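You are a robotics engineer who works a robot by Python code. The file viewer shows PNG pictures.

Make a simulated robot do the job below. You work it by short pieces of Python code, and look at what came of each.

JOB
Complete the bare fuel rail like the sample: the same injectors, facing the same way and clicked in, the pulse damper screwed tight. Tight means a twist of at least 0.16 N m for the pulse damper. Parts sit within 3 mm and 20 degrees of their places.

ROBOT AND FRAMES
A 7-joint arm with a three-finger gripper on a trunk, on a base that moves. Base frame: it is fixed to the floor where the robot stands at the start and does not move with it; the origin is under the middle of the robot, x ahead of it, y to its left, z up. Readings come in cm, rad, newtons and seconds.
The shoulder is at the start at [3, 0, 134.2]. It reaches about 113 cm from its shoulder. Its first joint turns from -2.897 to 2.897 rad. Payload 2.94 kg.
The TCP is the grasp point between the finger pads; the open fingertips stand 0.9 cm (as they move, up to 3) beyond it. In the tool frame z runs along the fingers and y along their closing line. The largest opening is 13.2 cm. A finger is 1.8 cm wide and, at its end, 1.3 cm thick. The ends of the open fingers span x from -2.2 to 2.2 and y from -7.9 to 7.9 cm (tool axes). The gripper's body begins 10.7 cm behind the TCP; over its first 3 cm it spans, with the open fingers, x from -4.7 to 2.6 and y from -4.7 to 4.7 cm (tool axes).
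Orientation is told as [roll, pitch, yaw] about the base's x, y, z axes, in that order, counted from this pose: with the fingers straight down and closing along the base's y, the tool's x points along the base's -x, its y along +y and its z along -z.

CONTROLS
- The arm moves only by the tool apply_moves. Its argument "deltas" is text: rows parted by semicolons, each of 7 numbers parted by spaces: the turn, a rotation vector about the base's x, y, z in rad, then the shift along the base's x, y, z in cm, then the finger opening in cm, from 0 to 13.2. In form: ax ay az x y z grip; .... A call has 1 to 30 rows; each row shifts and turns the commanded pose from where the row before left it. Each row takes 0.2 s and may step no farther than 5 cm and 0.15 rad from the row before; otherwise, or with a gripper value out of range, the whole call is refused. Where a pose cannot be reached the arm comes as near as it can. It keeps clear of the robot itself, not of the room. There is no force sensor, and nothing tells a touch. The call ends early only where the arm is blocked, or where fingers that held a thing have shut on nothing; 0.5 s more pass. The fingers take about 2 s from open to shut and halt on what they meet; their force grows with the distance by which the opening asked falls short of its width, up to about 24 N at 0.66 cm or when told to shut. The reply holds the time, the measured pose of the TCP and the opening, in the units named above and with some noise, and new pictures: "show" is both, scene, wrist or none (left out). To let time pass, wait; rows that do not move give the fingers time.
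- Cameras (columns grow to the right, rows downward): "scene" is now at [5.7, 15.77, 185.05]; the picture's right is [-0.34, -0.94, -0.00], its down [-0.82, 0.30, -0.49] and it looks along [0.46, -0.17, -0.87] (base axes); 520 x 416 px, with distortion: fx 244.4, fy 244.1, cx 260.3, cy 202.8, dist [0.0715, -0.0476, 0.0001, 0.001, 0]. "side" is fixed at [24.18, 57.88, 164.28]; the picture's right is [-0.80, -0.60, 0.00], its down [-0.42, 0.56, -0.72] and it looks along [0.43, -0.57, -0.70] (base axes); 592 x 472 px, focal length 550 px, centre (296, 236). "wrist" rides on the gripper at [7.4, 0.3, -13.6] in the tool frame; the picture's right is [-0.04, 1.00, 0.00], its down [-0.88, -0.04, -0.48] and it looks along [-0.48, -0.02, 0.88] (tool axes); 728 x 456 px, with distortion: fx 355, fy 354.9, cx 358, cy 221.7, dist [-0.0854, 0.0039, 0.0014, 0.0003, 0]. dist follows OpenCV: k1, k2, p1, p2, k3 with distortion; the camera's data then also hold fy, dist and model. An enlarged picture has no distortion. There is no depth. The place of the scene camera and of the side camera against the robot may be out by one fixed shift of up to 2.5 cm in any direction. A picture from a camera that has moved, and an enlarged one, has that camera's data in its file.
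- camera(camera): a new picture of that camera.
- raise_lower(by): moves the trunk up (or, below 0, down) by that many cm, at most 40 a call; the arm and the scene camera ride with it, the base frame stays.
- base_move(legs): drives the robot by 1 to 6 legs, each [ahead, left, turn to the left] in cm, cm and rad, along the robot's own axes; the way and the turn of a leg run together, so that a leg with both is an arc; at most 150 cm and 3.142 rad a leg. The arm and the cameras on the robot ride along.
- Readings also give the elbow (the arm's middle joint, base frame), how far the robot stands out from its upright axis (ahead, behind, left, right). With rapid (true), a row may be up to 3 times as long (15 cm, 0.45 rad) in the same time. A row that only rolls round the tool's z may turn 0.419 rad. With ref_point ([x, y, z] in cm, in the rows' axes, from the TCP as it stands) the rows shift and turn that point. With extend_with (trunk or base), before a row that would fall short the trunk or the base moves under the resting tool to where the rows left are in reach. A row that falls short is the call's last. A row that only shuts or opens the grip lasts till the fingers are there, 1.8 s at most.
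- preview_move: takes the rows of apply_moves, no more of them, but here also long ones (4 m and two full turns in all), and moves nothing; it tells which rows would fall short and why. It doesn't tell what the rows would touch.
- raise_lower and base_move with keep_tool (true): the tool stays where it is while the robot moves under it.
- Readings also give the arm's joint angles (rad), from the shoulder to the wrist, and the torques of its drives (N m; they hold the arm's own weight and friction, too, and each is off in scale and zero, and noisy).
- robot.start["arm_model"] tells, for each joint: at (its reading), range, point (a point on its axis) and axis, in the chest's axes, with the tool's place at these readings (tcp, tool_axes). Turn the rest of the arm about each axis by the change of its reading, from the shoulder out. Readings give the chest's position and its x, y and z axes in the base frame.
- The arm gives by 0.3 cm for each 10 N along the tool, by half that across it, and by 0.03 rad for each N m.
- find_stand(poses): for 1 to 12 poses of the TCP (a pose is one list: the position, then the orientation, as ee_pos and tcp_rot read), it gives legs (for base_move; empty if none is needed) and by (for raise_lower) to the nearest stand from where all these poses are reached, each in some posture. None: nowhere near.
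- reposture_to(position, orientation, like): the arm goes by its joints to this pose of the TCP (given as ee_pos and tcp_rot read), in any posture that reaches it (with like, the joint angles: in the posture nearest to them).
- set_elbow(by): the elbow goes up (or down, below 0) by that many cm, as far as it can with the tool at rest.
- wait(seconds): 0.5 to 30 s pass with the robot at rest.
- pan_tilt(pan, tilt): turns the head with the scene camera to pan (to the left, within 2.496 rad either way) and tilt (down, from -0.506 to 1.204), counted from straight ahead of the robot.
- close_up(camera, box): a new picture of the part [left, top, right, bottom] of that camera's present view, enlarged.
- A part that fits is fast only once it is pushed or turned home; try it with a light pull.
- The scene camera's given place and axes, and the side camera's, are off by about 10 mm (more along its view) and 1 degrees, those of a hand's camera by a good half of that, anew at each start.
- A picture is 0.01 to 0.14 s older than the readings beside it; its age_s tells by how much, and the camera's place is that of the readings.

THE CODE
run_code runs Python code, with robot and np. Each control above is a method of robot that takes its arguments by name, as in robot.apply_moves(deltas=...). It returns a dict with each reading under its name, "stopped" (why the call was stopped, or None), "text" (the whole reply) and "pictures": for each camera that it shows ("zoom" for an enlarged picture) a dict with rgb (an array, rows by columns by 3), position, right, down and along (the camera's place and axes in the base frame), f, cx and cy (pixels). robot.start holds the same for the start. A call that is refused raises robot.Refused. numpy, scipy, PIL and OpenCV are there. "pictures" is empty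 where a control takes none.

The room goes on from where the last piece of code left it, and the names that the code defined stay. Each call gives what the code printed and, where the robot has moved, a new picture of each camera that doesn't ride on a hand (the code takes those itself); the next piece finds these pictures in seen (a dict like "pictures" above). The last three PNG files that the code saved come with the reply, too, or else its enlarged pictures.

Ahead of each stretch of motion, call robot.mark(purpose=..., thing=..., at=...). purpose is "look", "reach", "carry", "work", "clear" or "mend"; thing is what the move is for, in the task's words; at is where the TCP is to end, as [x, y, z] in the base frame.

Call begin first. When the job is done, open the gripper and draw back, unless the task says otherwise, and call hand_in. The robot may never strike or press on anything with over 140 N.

Request:
begin()

```text
The code runs in /workdir/runs/start0.
time_s: 0.0
ee_pos: [40.97, -34.24, 121.22]
tcp_rot: [0.001, 0.001, 0.0]
width: 13.21
joint angles: [0.735, 0.089, 0.466, 1.758, 0.002, 0.827, -0.737]
joint torques: [-0.96, -22.31, -17.16, -10.42, 0.25, 0.04, -0.12]
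elbow: [15.98, -11.66, 173.03]
trunk travel left (down, up): [-40.6, 13.4]
robot x, y, heading: [0.1, -0.4, 0.005]
stands out: [47.6, 27.0, 27.1, 42.9]
chest position: [0.43, -0.24, 134.02]
chest axes: [[1.0, 0.0, -0.0032], [0.0, 1.0, 0.0014], [0.0032, -0.0014, 1.0]]
head pan, tilt: [-0.351, 1.051]
at 0 s; pictures: scene, side
```

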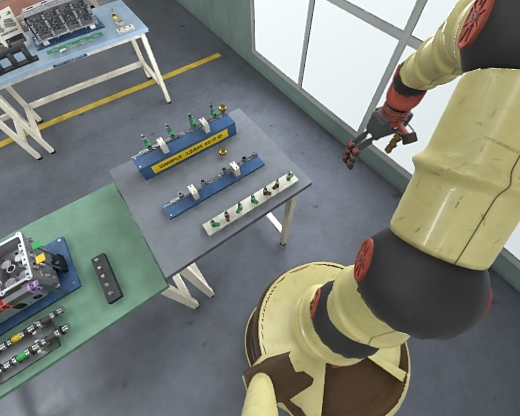

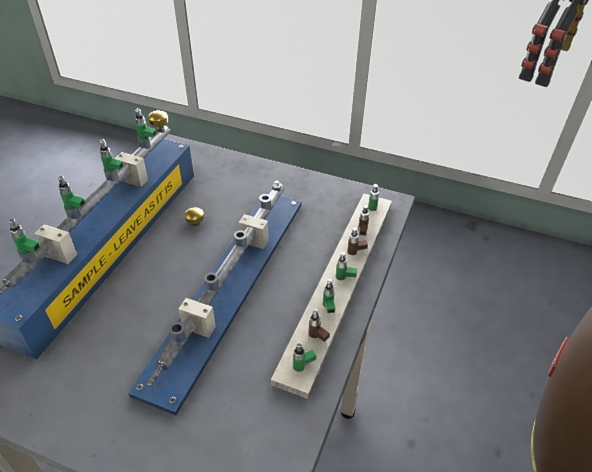

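```python
print(robot.start.keys())
print(robot.start['arm_model'])
print({k:v for k,v in robot.start.items() if k not in ('arm_model','pictures','text')})
for k,p in robot.start['pictures'].items():
    print(k,{a:b for a,b in p.items() if a!='rgb'})
z1=robot.close_up(camera='side',box=[0,90,200,290])
z2=robot.close_up(camera='side',box=[120,170,320,420])
z3=robot.close_up(camera='side',box=[250,170,420,410])
print(z1['text'])
```

```text
dict_keys(['stopped', 'text', 'time_s', 'ee_pos', 'tcp_rot', 'width', 'joint angles', 'joint torques', 'elbow', 'trunk travel left (down, up)', 'robot x, y, heading', 'stands out', 'chest position', 'chest axes', 'head pan, tilt', 'pictures', 'arm_model'])
{'at': [0.73478, 0.08971, 0.46618, 1.7572, 0.0014, 0.82659, -0.73583], 'range': [[-2.86234, 2.86234], [-1.46608, 2.05949], [-0.45379, 1.65806], [0.03491, 2.56563], [-2.86234, 2.86234], [-2.00713, 2.00713], [-3.00197, 3.00197]], 'point': [[2.63, 0.17, -17.68], [2.58, 0.19, 0.12], [3.99, -1.12, 22.39], [15.32, -11.38, 39.24], [24.64, -19.79, 33.41], [40.05, -33.69, 14.51], [40.08, -33.7, 7.51]], 'axis': [[0.0032, -0.0014, -1.0], [0.6705, 0.7419, 0.0011], [0.6705, 0.7419, 0.0011], [0.6705, 0.7419, 0.0011], [0.5488, -0.495, -0.6736], [0.6711, 0.7413, 0.002], [0.0052, -0.0019, -1.0]], 'slides': [False, False, False, False, False, False, False], 'tcp': [40.18, -33.74, -12.29], 'tool_axes': [[-1.0, -0.0001, -0.0052], [0.0, 1.0, -0.0019], [0.0052, -0.0019, -1.0]]}
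{'stopped': None, 'time_s': 0.0, 'ee_pos': [40.97, -34.24, 121.22], 'tcp_rot': [0.001, 0.001, 0.0], 'width': 13.21, 'joint angles': [0.735, 0.089, 0.466, 1.758, 0.002, 0.827, -0.737], 'joint torques': [-0.96, -22.31, -17.16, -10.42, 0.25, 0.04, -0.12], 'elbow': [15.98, -11.66, 173.03], 'trunk travel left (down, up)': [-40.6, 13.4], 'robot x, y, heading': [0.1, -0.4, 0.005], 'stands out': [47.6, 27.0, 27.1, 42.9], 'chest position': [0.43, -0.24, 134.02], 'chest axes': [[1.0, 0.0, -0.0032], [0.0, 1.0, 0.0014], [0.0032, -0.0014, 1.0]], 'head pan, tilt': [-0.351, 1.051]}
scene {'position': array([  5.7 ,  15.77, 185.05]), 'right': array([-3.429e-01, -9.394e-01, -3.000e-04]), 'down': array([-0.8165,  0.2981, -0.4944]), 'along': array([ 0.4645, -0.1693, -0.8692]), 'f': 244.4, 'cx': 260.3, 'cy': 202.8, 'fy': 244.1, 'dist': array([ 0.0715, -0.0476,  0.0001,  0.001 ,  0.    ]), 'model': 'radial', 'age_s': 0.019}
wrist {'position': array([ 33.65, -33.73, 135.05]), 'right': array([0.0442, 0.9991, 0.0013]), 'down': array([ 0.8798, -0.0395,  0.4735]), 'along': array([ 0.4731, -0.0198, -0.8808]), 'f': 355.0, 'cx': 358.0, 'cy': 221.7, 'fy': 354.9, 'dist': array([-0.0854,  0.0039,  0.0014,  0.0003,  0.    ]), 'model': 'radial', 'age_s': 0.041}
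side {'position': array([ 24.18,  57.88, 164.28]), 'right': array([-0.8009, -0.5988,  0.    ]), 'down': array([-0.4175,  0.5585, -0.7168]), 'along': array([ 0.4292, -0.5741, -0.6973]), 'f': 549.5, 'cx': 296.0, 'cy': 236.0, 'age_s': 0.082}
2.36 times; it has an f, cx and cy of its own
at 0 s; pictures: 002_zoom.png, 003_zoom.png, 004_zoom.png
```

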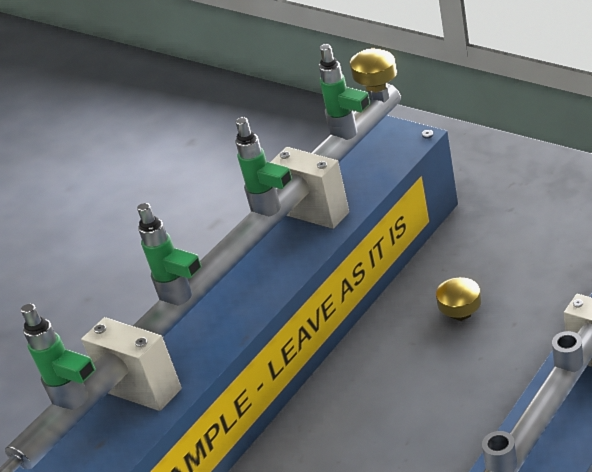

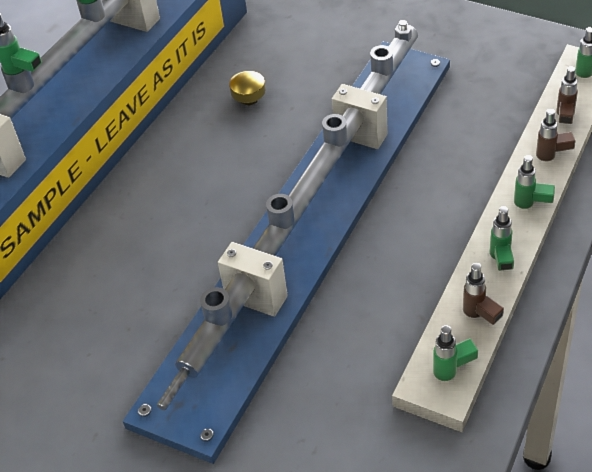

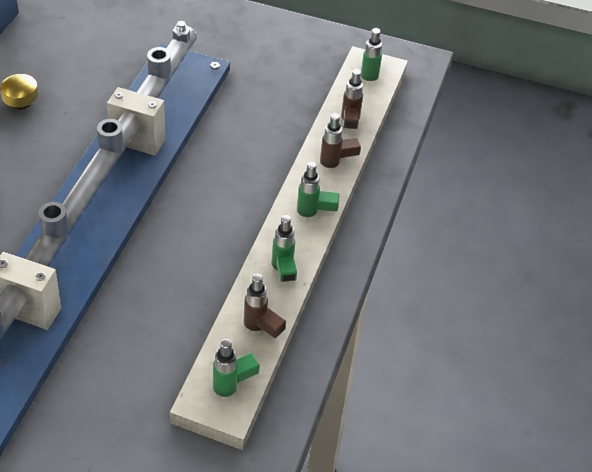

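```python
from PIL import Image
import cv2
def save(p,name,scale=1):
    im=Image.fromarray(p['rgb'] if isinstance(p,dict) else p)
    if scale!=1: im=im.resize((int(im.width*scale),int(im.height*scale)),Image.LANCZOS)
    im.save(name)
s1=robot.close_up(camera='scene',box=[120,90,250,194])['pictures']['zoom']
s2=robot.close_up(camera='scene',box=[155,135,305,255])['pictures']['zoom']
w0=robot.camera(camera='wrist')['pictures']['wrist']
save(s1,'a.png',2);save(s2,'b.png',2);save(w0,'c.png',1.5)
print({a:b for a,b in s1.items() if a!='rgb'}, s1['rgb'].shape)
```

```text
{'position': array([  5.7 ,  15.77, 185.05]), 'right': array([-3.429e-01, -9.394e-01, -3.000e-04]), 'down': array([-0.8165,  0.2981, -0.4944]), 'along': array([ 0.4645, -0.1693, -0.8692]), 'f': 991.9, 'cx': 560.7, 'cy': 452.4, 'age_s': 0.019} (417, 520, 3)
at 0 s; pictures: a.png, b.png, c.png
```

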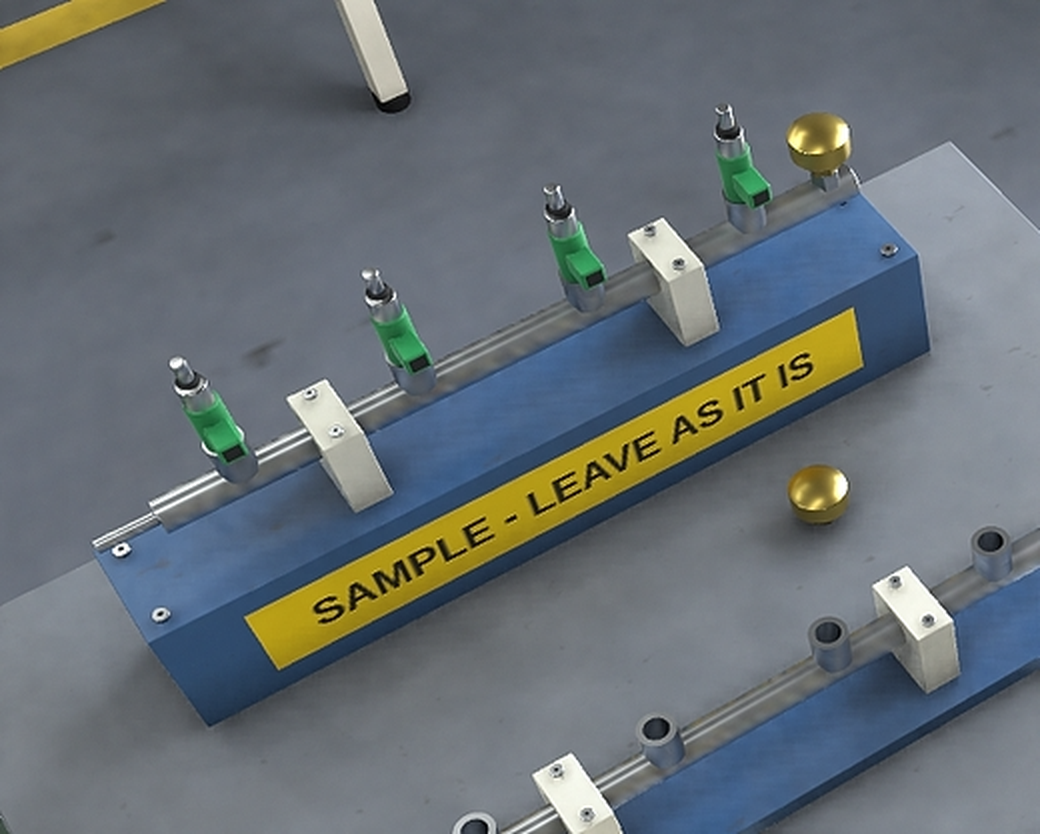

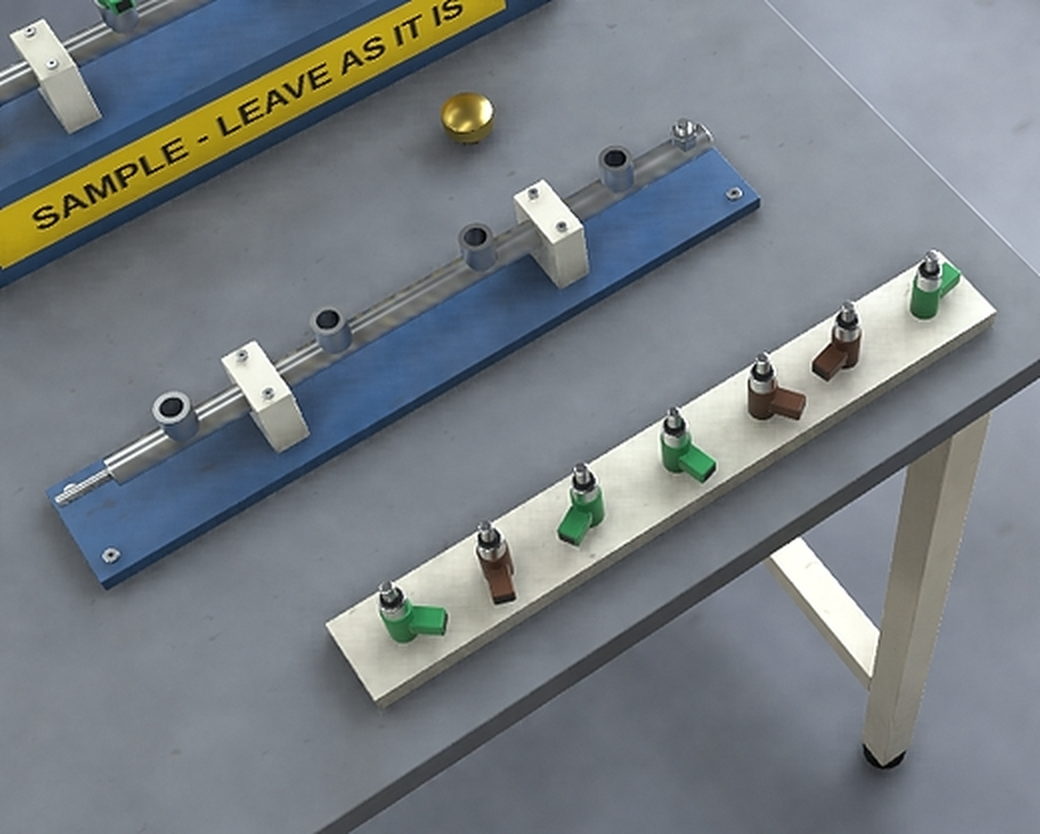

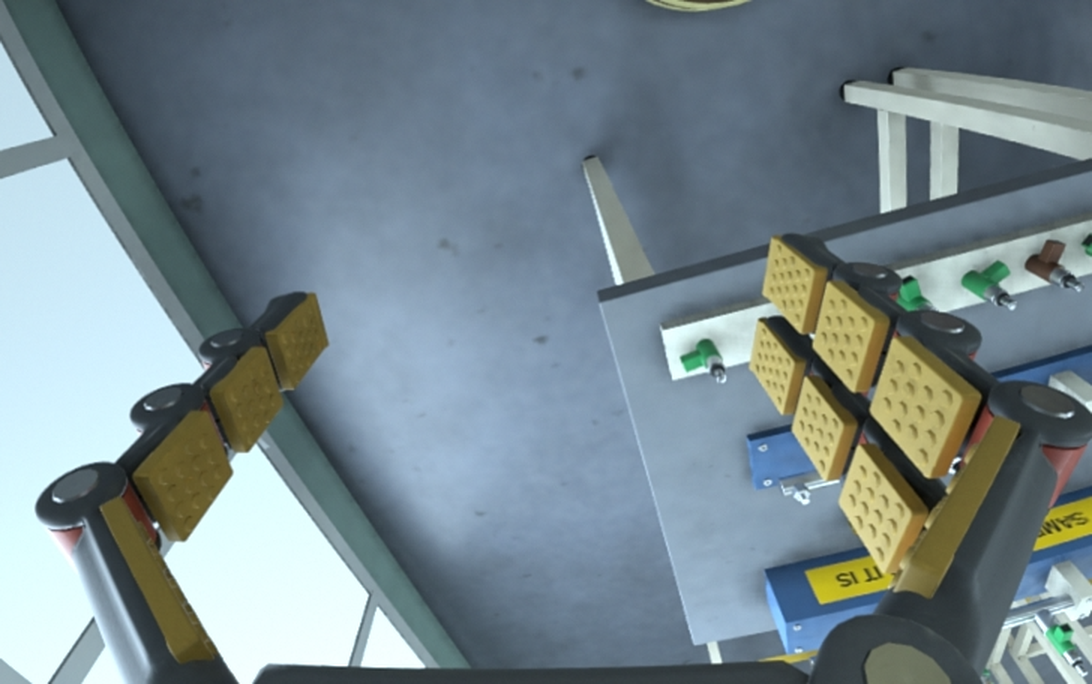

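```python
def zoom(cam,box):
    return robot.close_up(camera=cam,box=[int(b) for b in box])['pictures']['zoom']
a=zoom('side',[110,95,208,173]); b=zoom('side',[170,170,300,274]); c=zoom('side',[270,300,368,378])
save(a,'a.png',1.7);save(b,'b.png',1.7);save(c,'c.png',1.7)
```

```text
at 0 s; pictures: a.png, b.png, c.png
```

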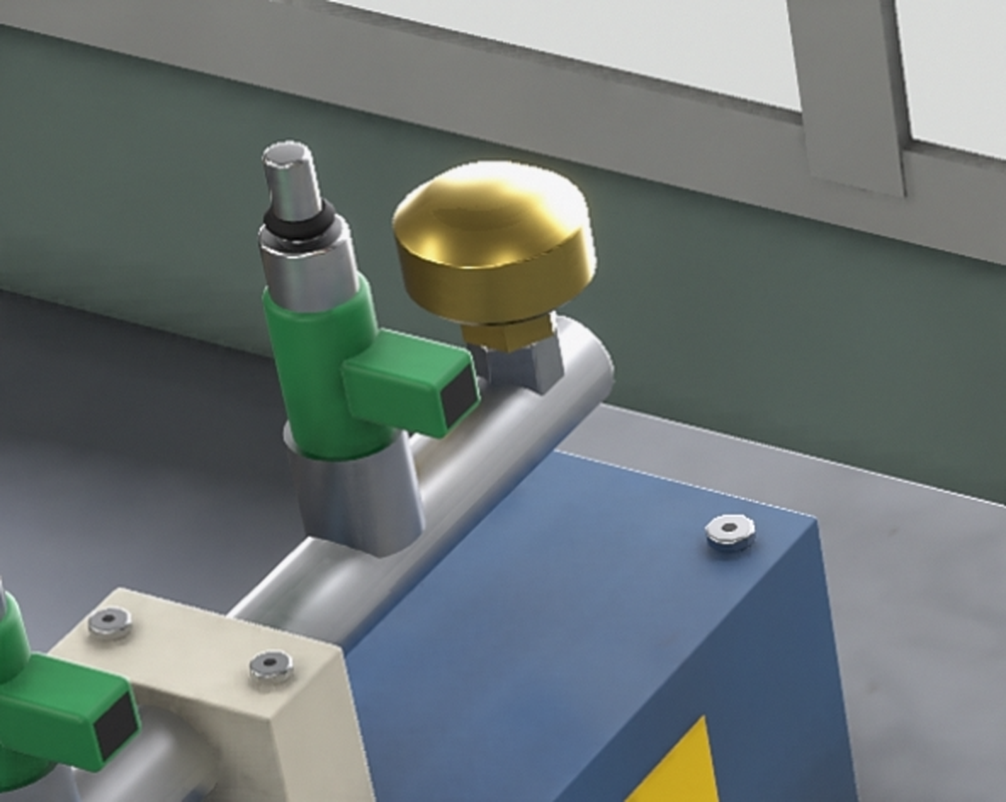

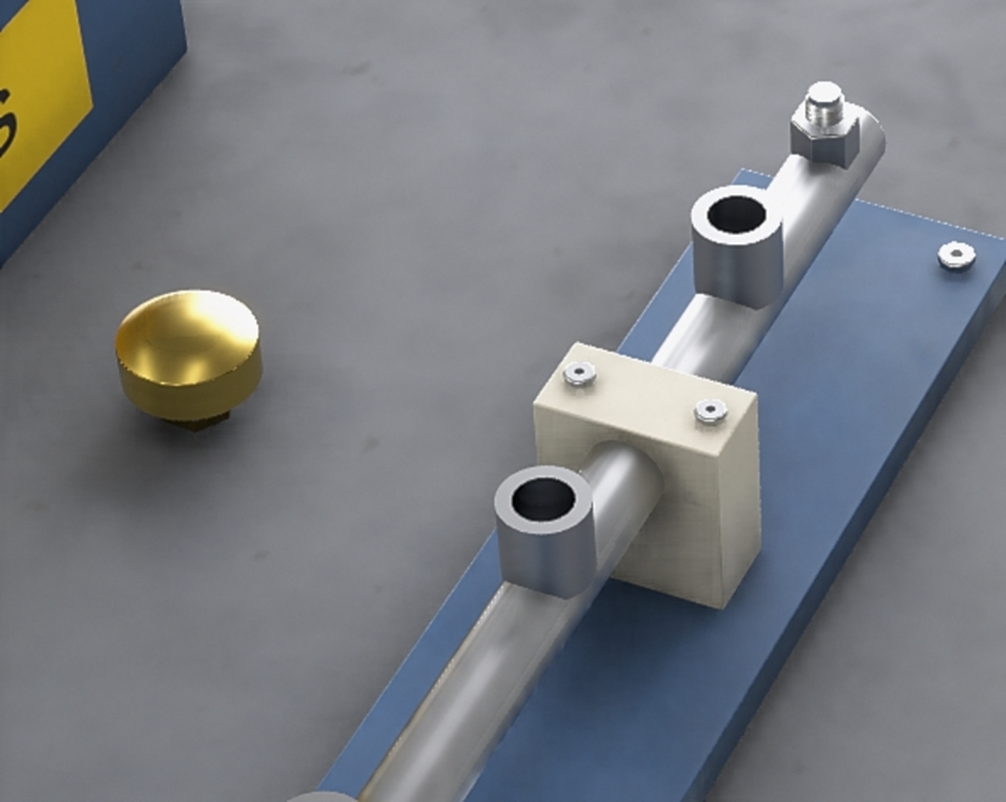

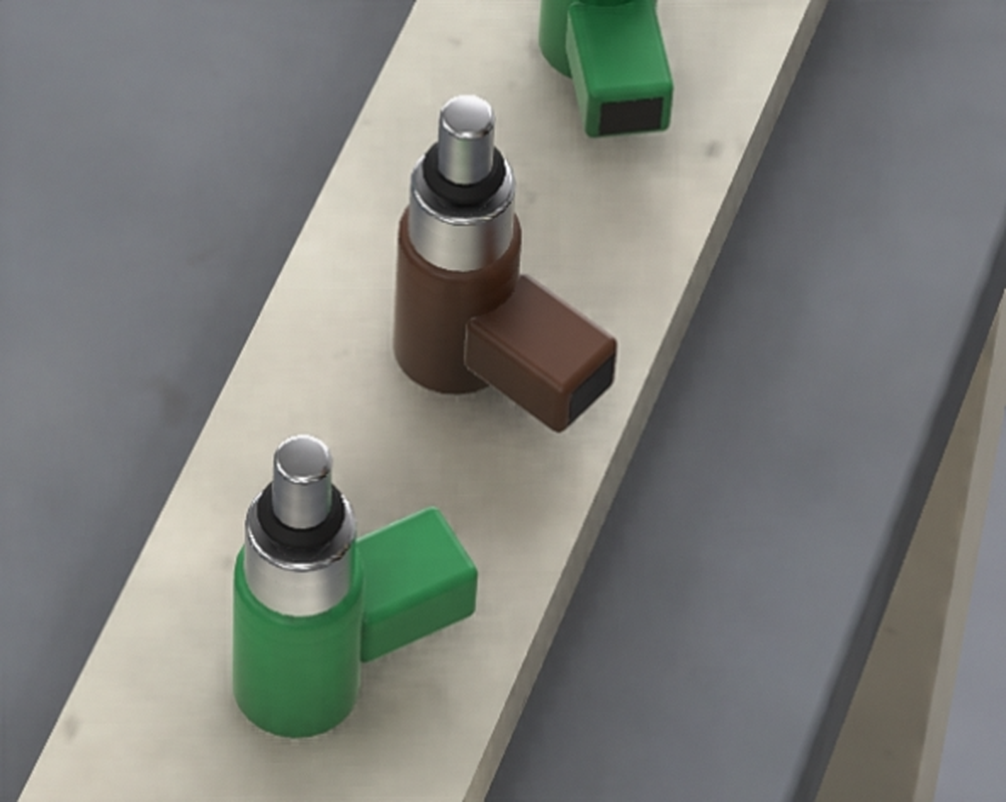

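```python
from scipy.spatial.transform import Rotation as Rot
from scipy.optimize import least_squares
np.set_printoptions(precision=3,suppress=True,linewidth=150)
def camR(p):
    R=np.array([p['right'],p['down'],p['along']],float)
    U,_,Vt=np.linalg.svd(R); return U@Vt
def norm_pt(p,uv):
    uv=np.array(uv,float).reshape(-1,2)
    K=np.array([[p['f'],0,p['cx']],[0,p.get('fy',p['f']),p['cy']],[0,0,1]])
    d=np.array(p.get('dist',np.zeros(5)),float)
    return cv2.undistortPoints(uv.reshape(-1,1,2),K,d).reshape(-1,2)
def ray(p,uv):
    n=norm_pt(p,uv)[0]; d=camR(p).T@np.array([n[0],n[1],1]); return np.array(p['position'],float),d/np.linalg.norm(d)
def proj(p,X):
    X=np.array(X,float).reshape(-1,3); c=(X-np.array(p['position']))@camR(p).T
    K=np.array([[p['f'],0,p['cx']],[0,p.get('fy',p['f']),p['cy']],[0,0,1]])
    d=np.array(p.get('dist',np.zeros(5)),float)
    return cv2.projectPoints(c,np.zeros(3),np.zeros(3),K,d)[0].reshape(-1,2)
def tri(rays):
    A=np.zeros((3,3));b=np.zeros(3)
    for o,d in rays:
        M=np.eye(3)-np.outer(d,d);A+=M;b+=M@o
    X=np.linalg.solve(A,b)
    return X,[np.linalg.norm(np.cross(X-o,d)) for o,d in rays]
Z1,Z2,Z3=[z['pictures']['zoom'] for z in (z1,z2,z3)]
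obs={'C1':[(Z2,(214,299)),(s2,(172/2,407/2))],'C2':[(Z2,(279,204)),(s2,(327/2,320/2))],'C3':[(Z2,(334,122.5)),(s2,(475/2,237/2))],'C4':[(Z2,(381,53)),(s2,(616/2,159/2))],
'S':[(Z2,(403,22)),(s2,(684/2,123/2))],
'T1':[(Z3,(226,344)),(s2,(387/2,586/2))],'T2':[(Z3,(258,278)),(s2,(486/2,526/2))],'T3':[(Z3,(286,219.5)),(s2,(581/2,468/2))],'T4':[(Z3,(312,166)),(s2,(673/2,411/2))],'T5':[(Z3,(335,117)),(s2,(762/2,357/2))],'T6':[(Z3,(356.5,73)),(s2,(849/2,305/2))],'T7':[(Z3,(376,32)),(s2,(934/2,254/2))],
'U1':[(Z1,(28,308)),(s1,(177/2,363/2))],'U2':[(Z1,(143,207)),(s1,(370/2,274/2))],'U3':[(Z1,(241,121)),(s1,(552/2,189/2))],'U4':[(Z1,(326,47)),(s1,(723/2,109/2))],
'D':[(Z1,(458,292)),(s1,(819/2,487/2))],'DS':[(Z1,(372,61)),(s1,(819/2,134/2))],
'trayA':[(Z3,(170,412)),(s2,(326/2,624/2))],'trayB':[(Z3,(243,438)),(s2,(378/2,701/2))],'trayC':[(Z3,(407,60)),(s2,(997/2,311/2))],
}
P={}
for k,o in obs.items():
    X,e=tri([ray(p,uv) for p,uv in o]);P[k]=X;print(k,X,np.round(e,2))
print(proj(w0,P['T7'])*1.5,proj(w0,P['S'])*1.5,proj(w0,P['T3'])*1.5)
```

```text
C1 [68.552 28.837 96.585] [0.2 0.2]
C2 [71.218 18.467 96.924] [0.3 0.3]
C3 [74.029  8.038 97.116] [0.39 0.39]
C4 [76.969 -2.46  97.07 ] [0.46 0.46]
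S [78.292 -7.686 97.093] [0.49 0.49]
T1 [52.442 19.645 95.898] [0.42 0.42]
T2 [54.084 13.197 96.113] [0.46 0.46]
T3 [55.808  6.781 96.168] [0.52 0.52]
T4 [57.51   0.344 96.307] [0.62 0.62]
T5 [59.248 -6.103 96.374] [0.65 0.65]
T6 [ 60.997 -12.638  96.307] [0.72 0.72]
T7 [ 62.822 -19.284  96.207] [0.78 0.78]
U1 [ 91.923  35.683 110.648] [0. 0.]
U2 [ 94.788  25.334 110.674] [0.09 0.09]
U3 [ 97.587  14.974 110.788] [0.19 0.19]
U4 [100.127   4.722 111.076] [0.31 0.31]
D [89.251  4.957 91.706] [0.36 0.36]
DS [101.966  -0.677 106.474] [0.33 0.33]
trayA [54.528 24.025 89.863] [0.32 0.32]
trayB [48.713 22.312 89.581] [0.29 0.29]
trayC [ 60.938 -23.718  90.353] [0.69 0.69]
[[710.068 406.658]] [[803.37 526.06]] [[1002.743  327.408]]
at 0 s; pictures: none, as the robot has not moved
```

```python
a=zoom('side',[470,0,592,98]); b=zoom('scene',[325,95,425,175]); 
save(a,'a.png',1.7);save(b,'b.png',2)
poses=[[52.4,19.6,92,0,0,0.9],[62.8,-19.3,92,0,0,1.9],[68.5,28.8,99,0,0,0.26],[77,-2.5,99,0,0,0.26],[78.3,-7.7,99,0,0,0.26],[89.2,5,90.5,0,0,0.26],[89.2,5,104,0,0,0.26],[68.5,28.8,110,0,0,0.26]]
r=robot.find_stand(poses=poses);print(r['text'])
for p in poses:
    print(p,robot.find_stand(poses=[p])['text'])
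```

```text
legs: [[22.5, 0.0, 0.0]]
by: 0.0
[52.4, 19.6, 92, 0, 0, 0.9] legs: []
by: 0.0
[62.8, -19.3, 92, 0, 0, 1.9] legs: []
by: 0.0
[68.5, 28.8, 99, 0, 0, 0.26] legs: [[7.5, 0.0, 0.0]]
by: 0.0
[77, -2.5, 99, 0, 0, 0.26] legs: [[7.5, 0.0, 0.0]]
by: 0.0
[78.3, -7.7, 99, 0, 0, 0.26] legs: [[7.5, 0.0, 0.0]]
by: 0.0
[89.2, 5, 90.5, 0, 0, 0.26] legs: [[22.5, 0.0, 0.0]]
by: 0.0
[89.2, 5, 104, 0, 0, 0.26] legs: [[22.5, 0.0, 0.0]]
by: 0.0
[68.5, 28.8, 110, 0, 0, 0.26] legs: [[0.0, 7.5, 0.0]]
by: 0.0
at 0 s; pictures: scene, side, a.png, b.png
```

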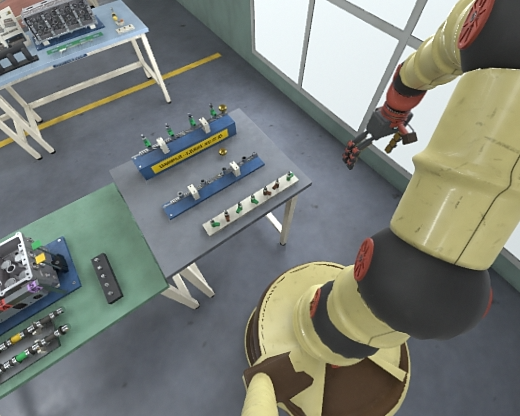

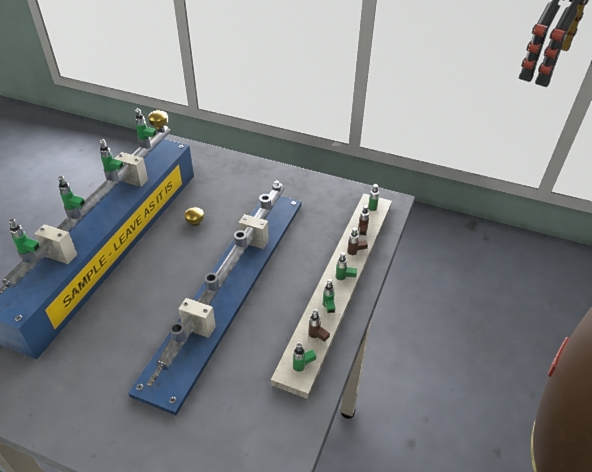

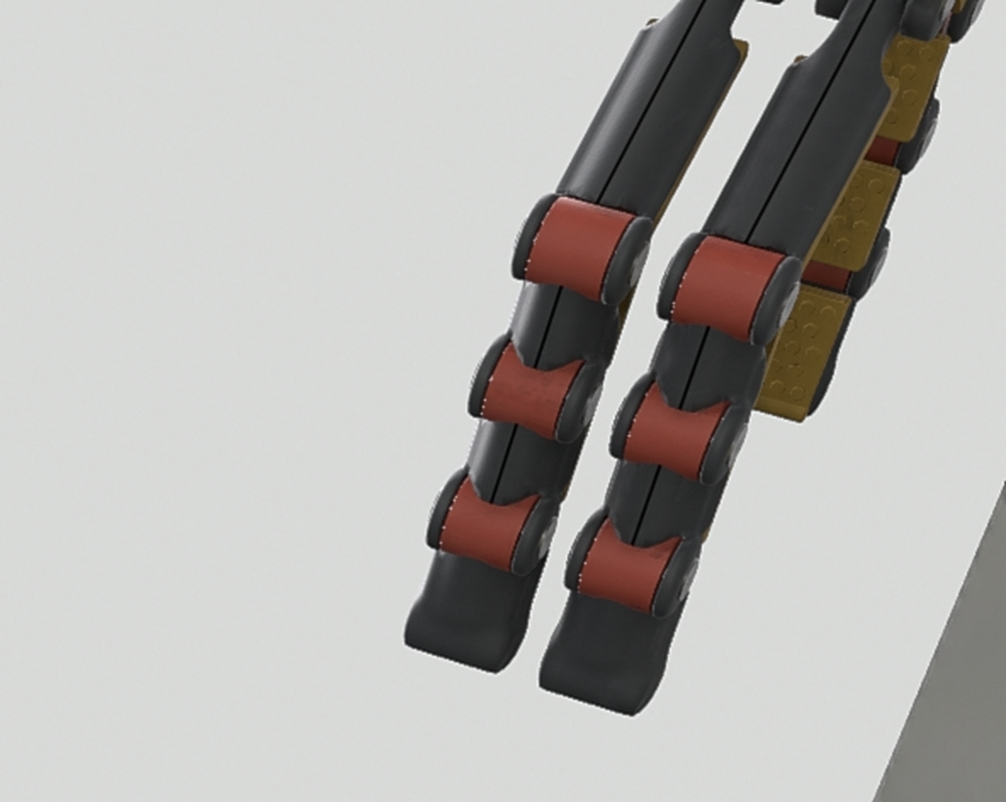

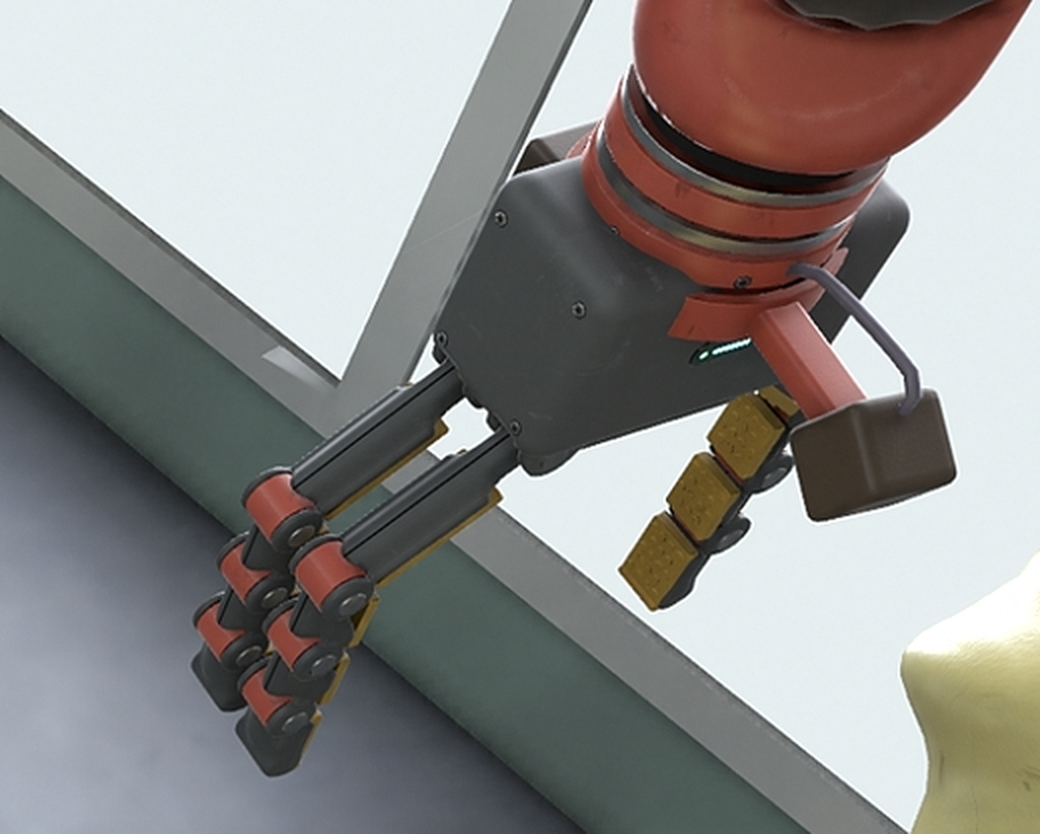

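```python
import time
def onz(p,uv,z):
    o,d=ray(p,uv);return o+d*(z-o[2])/d[2]
sc=robot.start['pictures']['scene'];sd=robot.start['pictures']['side']
for uv in [(283,243),(212,296),(196,307),(237,52),(395,185)]: print('floor',onz(sc,uv,0))
for uv in [(312,182),(165,279),(168,287),(240,109),(110,170),(20,385)]: print('table',onz(sc,uv,88.3))
obs2={'B1':[(Z2,(144,409)),(s2,(70/2,488/2))],'B2':[(Z2,(207,433)),(s2,(111/2,554/2))],'B3':[(Z2,(435,62)),(s2,(734/2,192/2))],
'K1':[(Z2,(231,253)),(s2,(242/2,355/2))],'K2':[(Z2,(268,265)),(s2,(268/2,393/2))],'K3':[(Z2,(343,91)),(s2,(533/2,192/2))],'K4':[(Z2,(375,100)),(s2,(562/2,226/2))],
'L1':[(Z1,(100,328)),(s1,(309/2,393/2))],'L2':[(Z1,(141,341)),(s1,(335/2,431/2))],'L3':[(Z1,(285,154)),(s1,(650/2,230/2))],'L4':[(Z1,(322,164)),(s1,(679/2,263/2))],
'M3':[(Z1,(427,132)),(s1,(888/2,249/2))],'M2':[(sd,(18.5,318)),(s1,(161/2,614/2))]}
for k,o in obs2.items():
    X,e=tri([ray(p,uv) for p,uv in o]);P[k]=X;print(k,X,np.round(e,2))
obs.update(obs2)
t=time.time();a=zoom('side',[160,315,196,344]);print(time.time()-t,a['f'],a['cx'],a['cy'],a['rgb'].shape);save(a,'a.png')
a=zoom('scene',[170,184,190,200]);print(time.time()-t,a['f'],a['cx'],a['cy'],a['rgb'].shape);save(a,'b.png')
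```

```text
floor [ 63.85  -24.592   0.   ]
floor [44.831 38.041  0.   ]
floor [41.757 50.143  0.   ]
floor [327.708 -69.253   0.   ]
floor [  80.595 -139.312    0.   ]
table [ 59.681 -30.129  88.3  ]
table [38.389 42.675 88.3  ]
table [35.048 42.077 88.3  ]
table [119.866 -13.405  88.3  ]
table [99.485 58.929 88.3  ]
table [20.65  92.542 88.3  ]
B1 [69.429 37.053 90.098] [0.16 0.16]
B2 [63.939 35.466 89.929] [0.16 0.16]
B3 [ 76.394 -10.576  90.693] [0.57 0.57]
K1 [71.591 24.136 95.497] [0.24 0.24]
K2 [68.187 23.217 95.561] [0.26 0.26]
K3 [77.078  3.336 96.041] [0.43 0.43]
K4 [73.834  2.361 95.915] [0.43 0.43]
L1 [ 95.22   30.972 103.575] [0.06 0.06]
L2 [ 91.941  30.071 103.545] [0.06 0.06]
L3 [100.733  10.263 103.853] [0.25 0.25]
L4 [ 97.539   9.321 103.772] [0.29 0.29]
M3 [99.959 -3.436 98.715] [0.35 0.35]
M2 [88.003 42.289 97.694] [0.03 0.03]
0.9901657104492188 8791.9 2184.0 -1260.0 (472, 592, 3)
2.039093017578125 3363.0 1357.7 356.8 (417, 520, 3)
at 0 s; pictures: a.png, b.png
```

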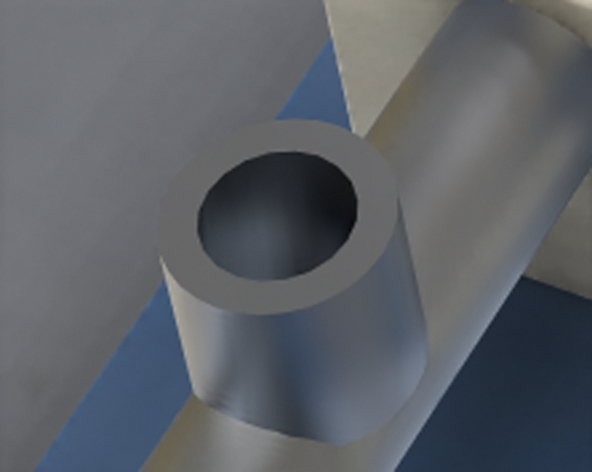

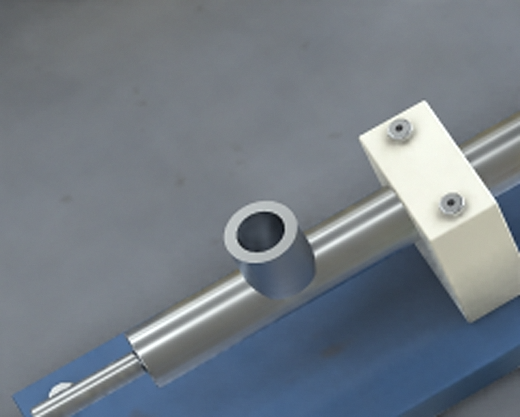

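```python
SZ={'side':(592,472),'scene':(520,416),'wrist':(728,456)}
V={}
def take_view(name,cam,keys=None,pts=None,mag=6,margin=0.2):
    r=robot.camera(camera=cam); full=r['pictures'][cam]
    W,H=SZ[cam]; w,h=W/mag,H/mag
    v=V.setdefault(name,dict(cam=cam,full=full,tiles=[],obs={},reads=[]))
    v['reads'].append({k:r[k] for k in r if k not in('pictures','text')})
    L=[P[k] for k in (keys or [])]+list(pts or [])
    for X in L:
        if (np.array(X)-full['position'])@full['along']<3: continue
        u=proj(full,X)[0]
        if not(2<u[0]<W-2 and 2<u[1]<H-2): continue
        ok=False
        for t in v['tiles']:
            q=proj(t,X)[0];hh,ww=t['rgb'].shape[:2]
            if margin*ww<q[0]<(1-margin)*ww and margin*hh<q[1]<(1-margin)*hh and t['f']>0.8*mag*full['f']: ok=True
        if ok: continue
        x0=int(np.clip(u[0]-w/2,0,W-w));y0=int(np.clip(u[1]-h/2,0,H-h))
        v['tiles'].append(zoom(cam,[x0,y0,x0+w,y0+h]))
    return v
KEYS=[k for k in P if not k.startswith('tray')]
for n,c in (('side','side'),('scene0','scene')):
    v=take_view(n,c,KEYS);print(n,len(v['tiles']))
v=take_view('w0','wrist',KEYS,mag=5);print(len(v['tiles']))
print(v['reads'])
for t in v['tiles']: print(t['position'],t['along'],t['right'],t['f'])
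```

```text
side 20
scene0 11
14
[{'stopped': None, 'taken': ''}]
[ 33.65 -33.73 135.05] [ 0.473 -0.02  -0.881] [0.044 0.999 0.001] 1374.8
[ 33.65 -33.73 135.05] [ 0.473 -0.02  -0.881] [0.044 0.999 0.001] 1407.6
[ 33.65 -33.73 135.05] [ 0.473 -0.02  -0.881] [0.044 0.999 0.001] 1545.9
[ 33.65 -33.73 135.05] [ 0.473 -0.02  -0.881] [0.044 0.999 0.001] 1409.1
[ 33.65 -33.73 135.05] [ 0.473 -0.02  -0.881] [0.044 0.999 0.001] 1414.6
[ 33.65 -33.73 135.05] [ 0.473 -0.02  -0.881] [0.044 0.999 0.001] 1497.7
[ 33.65 -33.73 135.05] [ 0.473 -0.02  -0.881] [0.044 0.999 0.001] 1589.4
[ 33.65 -33.73 135.05] [ 0.473 -0.02  -0.881] [0.044 0.999 0.001] 1661.6
[ 33.65 -33.73 135.05] [ 0.473 -0.02  -0.881] [0.044 0.999 0.001] 1714.2
[ 33.65 -33.73 135.05] [ 0.473 -0.02  -0.881] [0.044 0.999 0.001] 1653.9
[ 33.65 -33.73 135.05] [ 0.473 -0.02  -0.881] [0.044 0.999 0.001] 1380.0
[ 33.65 -33.73 135.05] [ 0.473 -0.02  -0.881] [0.044 0.999 0.001] 1258.8
[ 33.65 -33.73 135.05] [ 0.473 -0.02  -0.881] [0.044 0.999 0.001] 1333.5
[ 33.65 -33.73 135.05] [ 0.473 -0.02  -0.881] [0.044 0.999 0.001] 1465.1
at 0 s; pictures: 070_zoom.png, 071_zoom.png, 072_zoom.png
```

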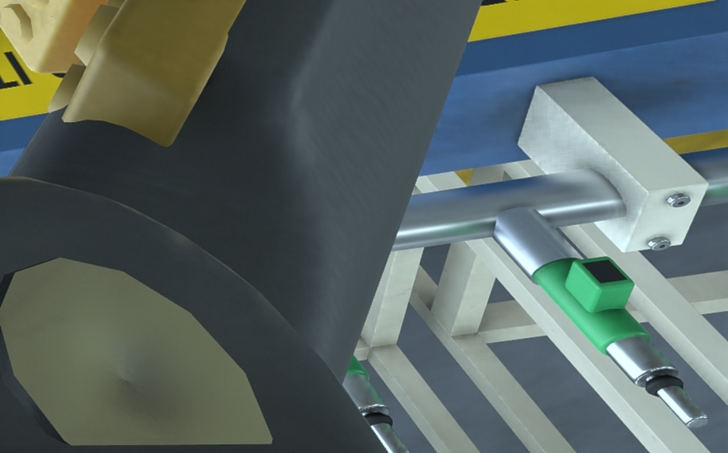

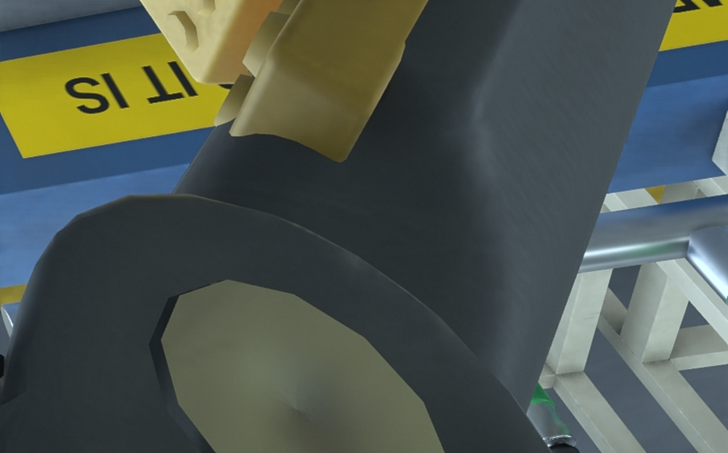

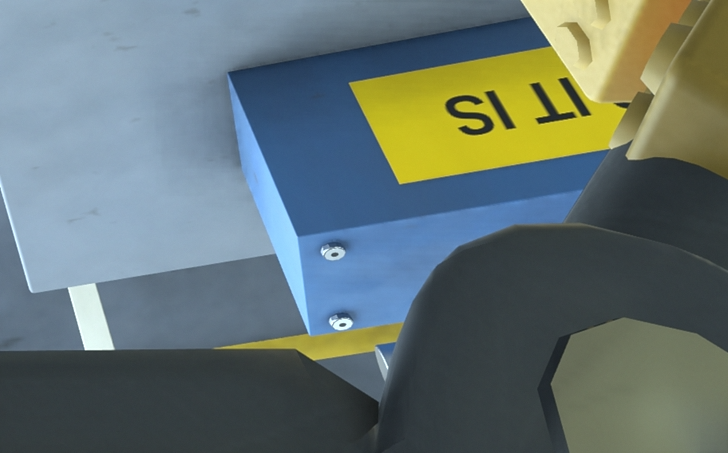

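```python
from scipy import ndimage as ndi
# each view: nominal pose in v['full']; corrected pose v['pose']=(R,t) once calibrated
def vpose(v): return v.get('pose',(camR(v['full']),np.array(v['full']['position'],float)))
def vn(v,X):
    R,t=vpose(v);c=(np.array(X,float).reshape(-1,3)-t)@R.T;return c[:,:2]/c[:,2:3]
def vray(v,n):
    R,t=vpose(v);d=R.T@np.array([n[0],n[1],1.]);return t,d/np.linalg.norm(d)
def vonz(v,n,z):
    o,d=vray(v,n);return o+d*(z-o[2])/d[2]
def best_tile(v,n):
    best=None;bs=-1e9
    for t in v['tiles']:
        hh,ww=t['rgb'].shape[:2];u=n[0]*t['f']+t['cx'];w=n[1]*t['f']+t['cy']
        m=min(u,ww-u,w,hh-w); s=min(m,110)+t['f']*1e-2+m*1e-2
        if m>0 and s>bs: bs=s;best=t
    return best
def sample_n(v,N,t):
    return cv2.remap(t['rgb'],(N[...,0]*t['f']+t['cx']-0.5).astype(np.float32),(N[...,1]*t['f']+t['cy']-0.5).astype(np.float32),cv2.INTER_CUBIC)
def topdown(v,X,half=1.5,n=200):
    # up = +x, left = +y
    t=best_tile(v,vn(v,X)[0])
    if t is None: return None
    g=(np.arange(n)-(n-1)/2)*2*half/n
    G=np.stack([X[0]-g[:,None]+0*g[None,:],X[1]-g[None,:]+0*g[:,None],np.full((n,n),X[2])],-1)
    return sample_n(v,vn(v,G.reshape(-1,3)).reshape(n,n,2),t)
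def circ_fit(img,radii,search,sig=1.2,c0=None):
    f=img.astype(float).mean(2);f=np.sqrt(f+5);gy=ndi.gaussian_filter(f,sig,order=(1,0));gx=ndi.gaussian_filter(f,sig,order=(0,1))
    th=np.linspace(0,2*np.pi,72,endpoint=False);cs,sn=np.cos(th),np.sin(th)
    def score(cx,cy,rs):
        cx=np.atleast_1d(cx)[:,None];cy=np.atleast_1d(cy)[:,None];s=0
        for r in rs:
            co=[cy+r*sn,cx+r*cs];a=ndi.map_coordinates(gx,co,order=1);b=ndi.map_coordinates(gy,co,order=1)
            rad=np.abs(a*cs+b*sn);mag=np.hypot(a,b)+1e-6
            s=s+(np.sqrt(rad)*(rad/mag)**4).mean(1)
        return s
    n=img.shape[0];c0=c0 or ((n-1)/2,(n-1)/2)
    g=np.arange(-search,search+1,1.0);X,Y=np.meshgrid(g+c0[0],g+c0[1]);s=score(X.ravel(),Y.ravel(),radii);i=s.argmax()
    from scipy.optimize import minimize
    x0=np.array([X.ravel()[i],Y.ravel()[i]]+list(radii))
    r=minimize(lambda q:-score(q[0],q[1],q[2:])[0],x0,method='Nelder-Mead',options=dict(initial_simplex=np.vstack([x0,x0+np.eye(len(x0))*0.8]),xatol=0.02,fatol=1e-5))
    return r.x,-r.fun
RAD={'C':[0.72,1.1],'S':[0.38],'T':[0.36],'U':[0.36],'B':[0.17,0.5],'M':[0.17,0.5],'K':[0.13,0.38],'L':[0.13,0.38]}
def mosaic(ims,cols=6):
    h,w=ims[0].shape[:2];rows=(len(ims)+cols-1)//cols;M=np.zeros((rows*h,cols*w,3),np.uint8)
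    for i,im in enumerate(ims): M[i//cols*h:(i//cols+1)*h,i%cols*w:(i%cols+1)*w]=im
    return M
def detect(name,keys,search=0.6,guess=None,fn='a.png',cols=6):
    v=V[name];ims=[];v['cand']={}
    for k in keys:
        X=P[k].copy() if not guess or k not in guess else guess[k]
        if (X-vpose(v)[1])@vpose(v)[0][2]<3: continue
        rs=RAD[k[0]];half=max(rs)+search+0.15;n=180;s=n/(2*half)
        im=topdown(v,X,half,n)
        if im is None: continue
        q,sc_=circ_fit(im,[r*s for r in rs],int(search*s),sig=max(1.0,0.02*s))
        Xd=X+np.array([-(q[1]-(n-1)/2)/s,-(q[0]-(n-1)/2)/s,0]);v['cand'][k]=vn(v,Xd)[0]
        im=im.copy()
        for r in q[2:]:
            for a in np.linspace(0,2*np.pi,16,endpoint=False): cv2.circle(im,(int(round((q[0]+r*np.cos(a))*16)),int(round((q[1]+r*np.sin(a))*16))),12,(255,0,0),-1,cv2.LINE_AA,4)
        cv2.putText(im,'%s %s'%(k,' '.join('%.2f'%(r/s) for r in q[2:])),(2,13),0,0.45,(255,255,0),1,cv2.LINE_AA);ims.append(im)
    if ims: save(mosaic(ims,cols),fn)
FK=[k for k in KEYS if k[0]!='D']
for name,i,fn in (('side',0,'a.png'),('scene0',1,'b.png')):
    g={k:onz(obs[k][i][0],obs[k][i][1],P[k][2]) for k in FK}
    detect(name,FK,0.35,g,fn)
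detect('w0',FK,1.3,None,'c.png')
```

```text
at 0 s; pictures: a.png, b.png, c.png
```

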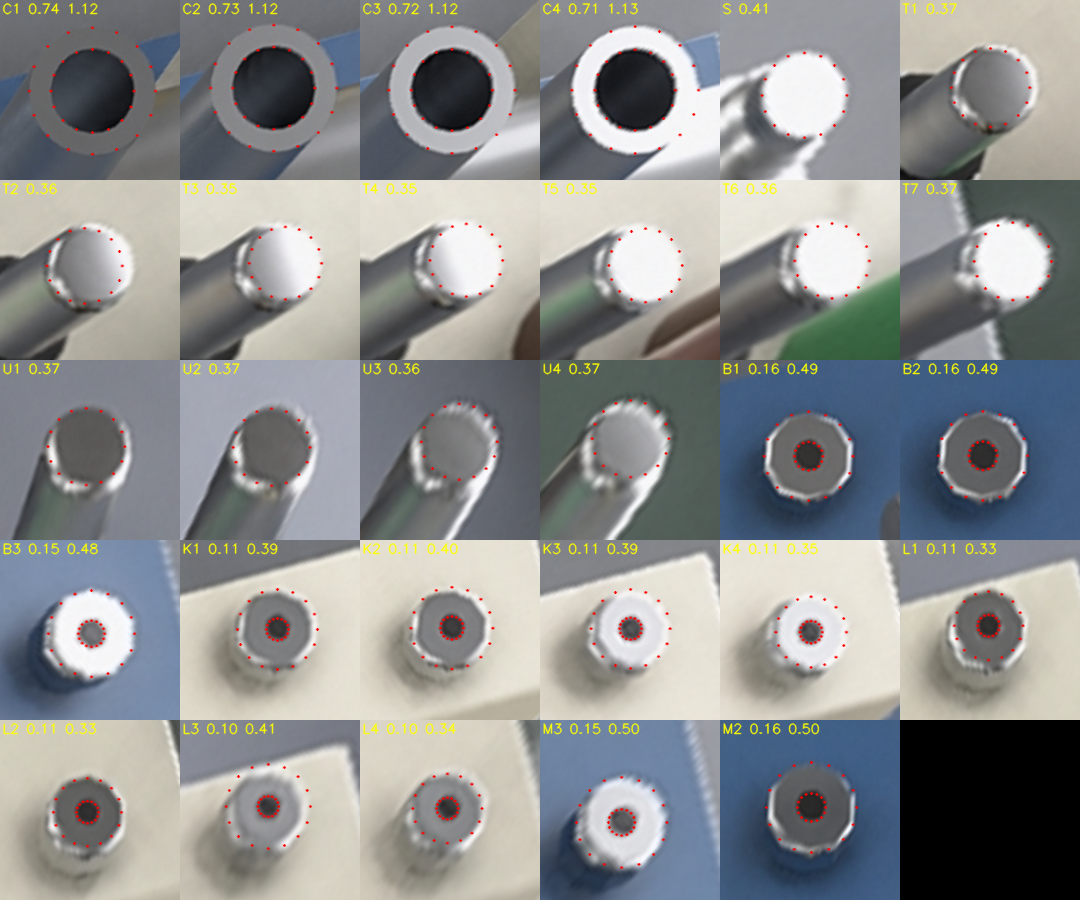

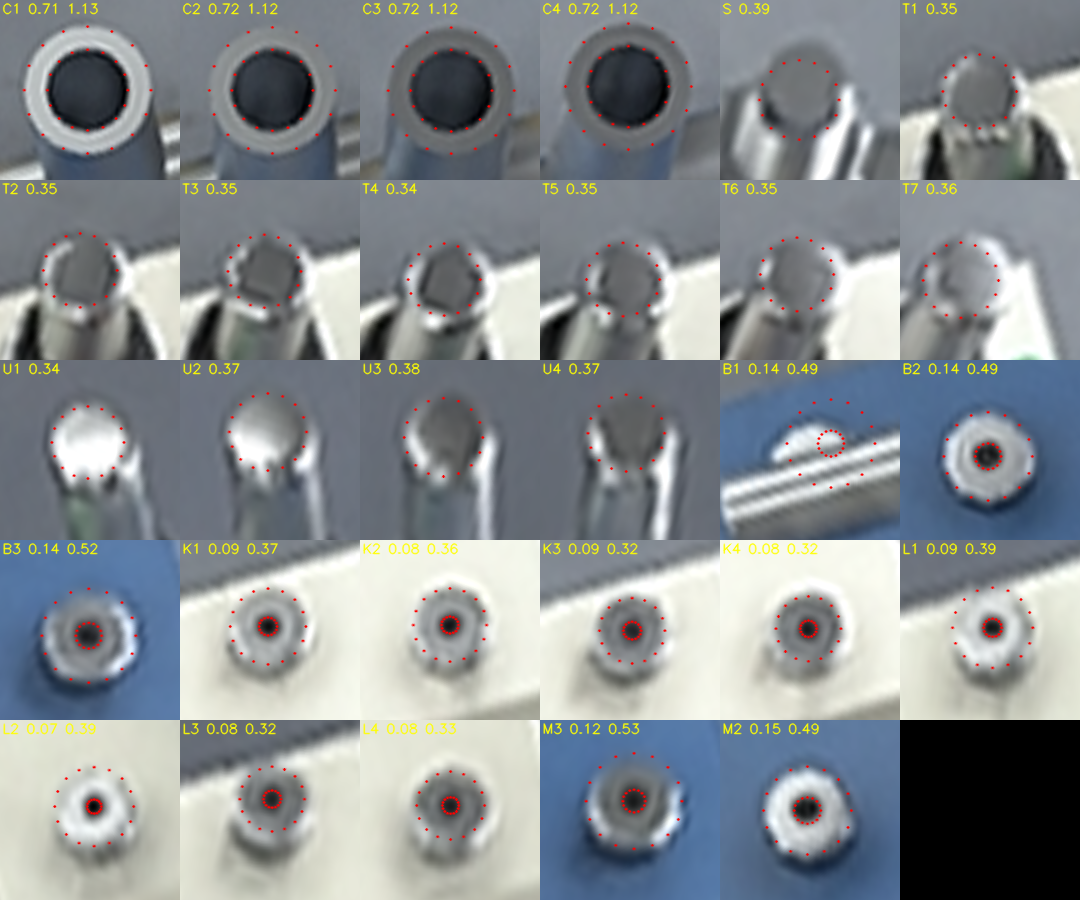

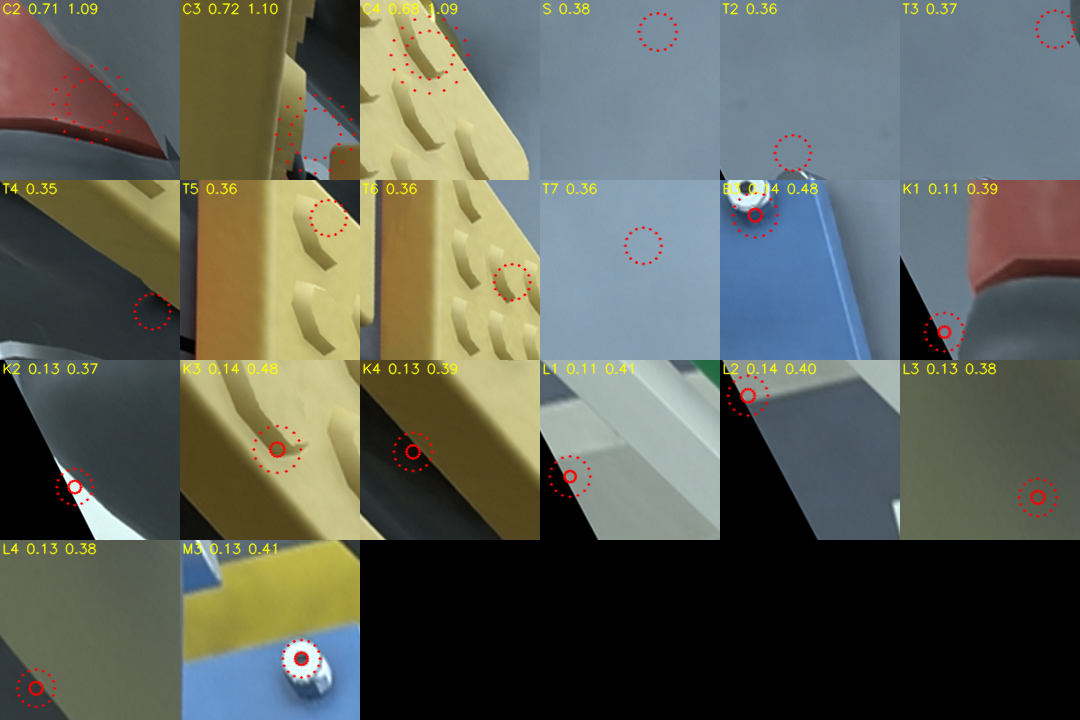

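```python
def accept(name,keys=None,skip=()):
    v=V[name]
    for k in (keys or v['cand']):
        if k not in skip: v['obs'][k]=v['cand'][k]
accept('side');accept('scene0',skip=['B1'])
P['B4']=P['B3']+P['B1']-P['B2'];P['M4']=P['M3']+P['B1']-P['B2']
g={k:onz(w0,np.array(uv)/1.5,P[k][2]) for k,uv in dict(T7=(722,378),S=(805,497),B3=(765,451),B4=(767,482),T3=(1010,304),T2=(1077,287),M3=(797,628),M4=(799,648)).items()}
t70=V['w0']['tiles'][-3]
for k,uv in dict(L2=(679,200),L1=(658,244),U2=(698,421)).items(): g[k]=onz(t70,uv,P[k][2])
detect('w0',list(g),0.5,g,'a.png')
```

```text
at 0 s; pictures: a.png
```

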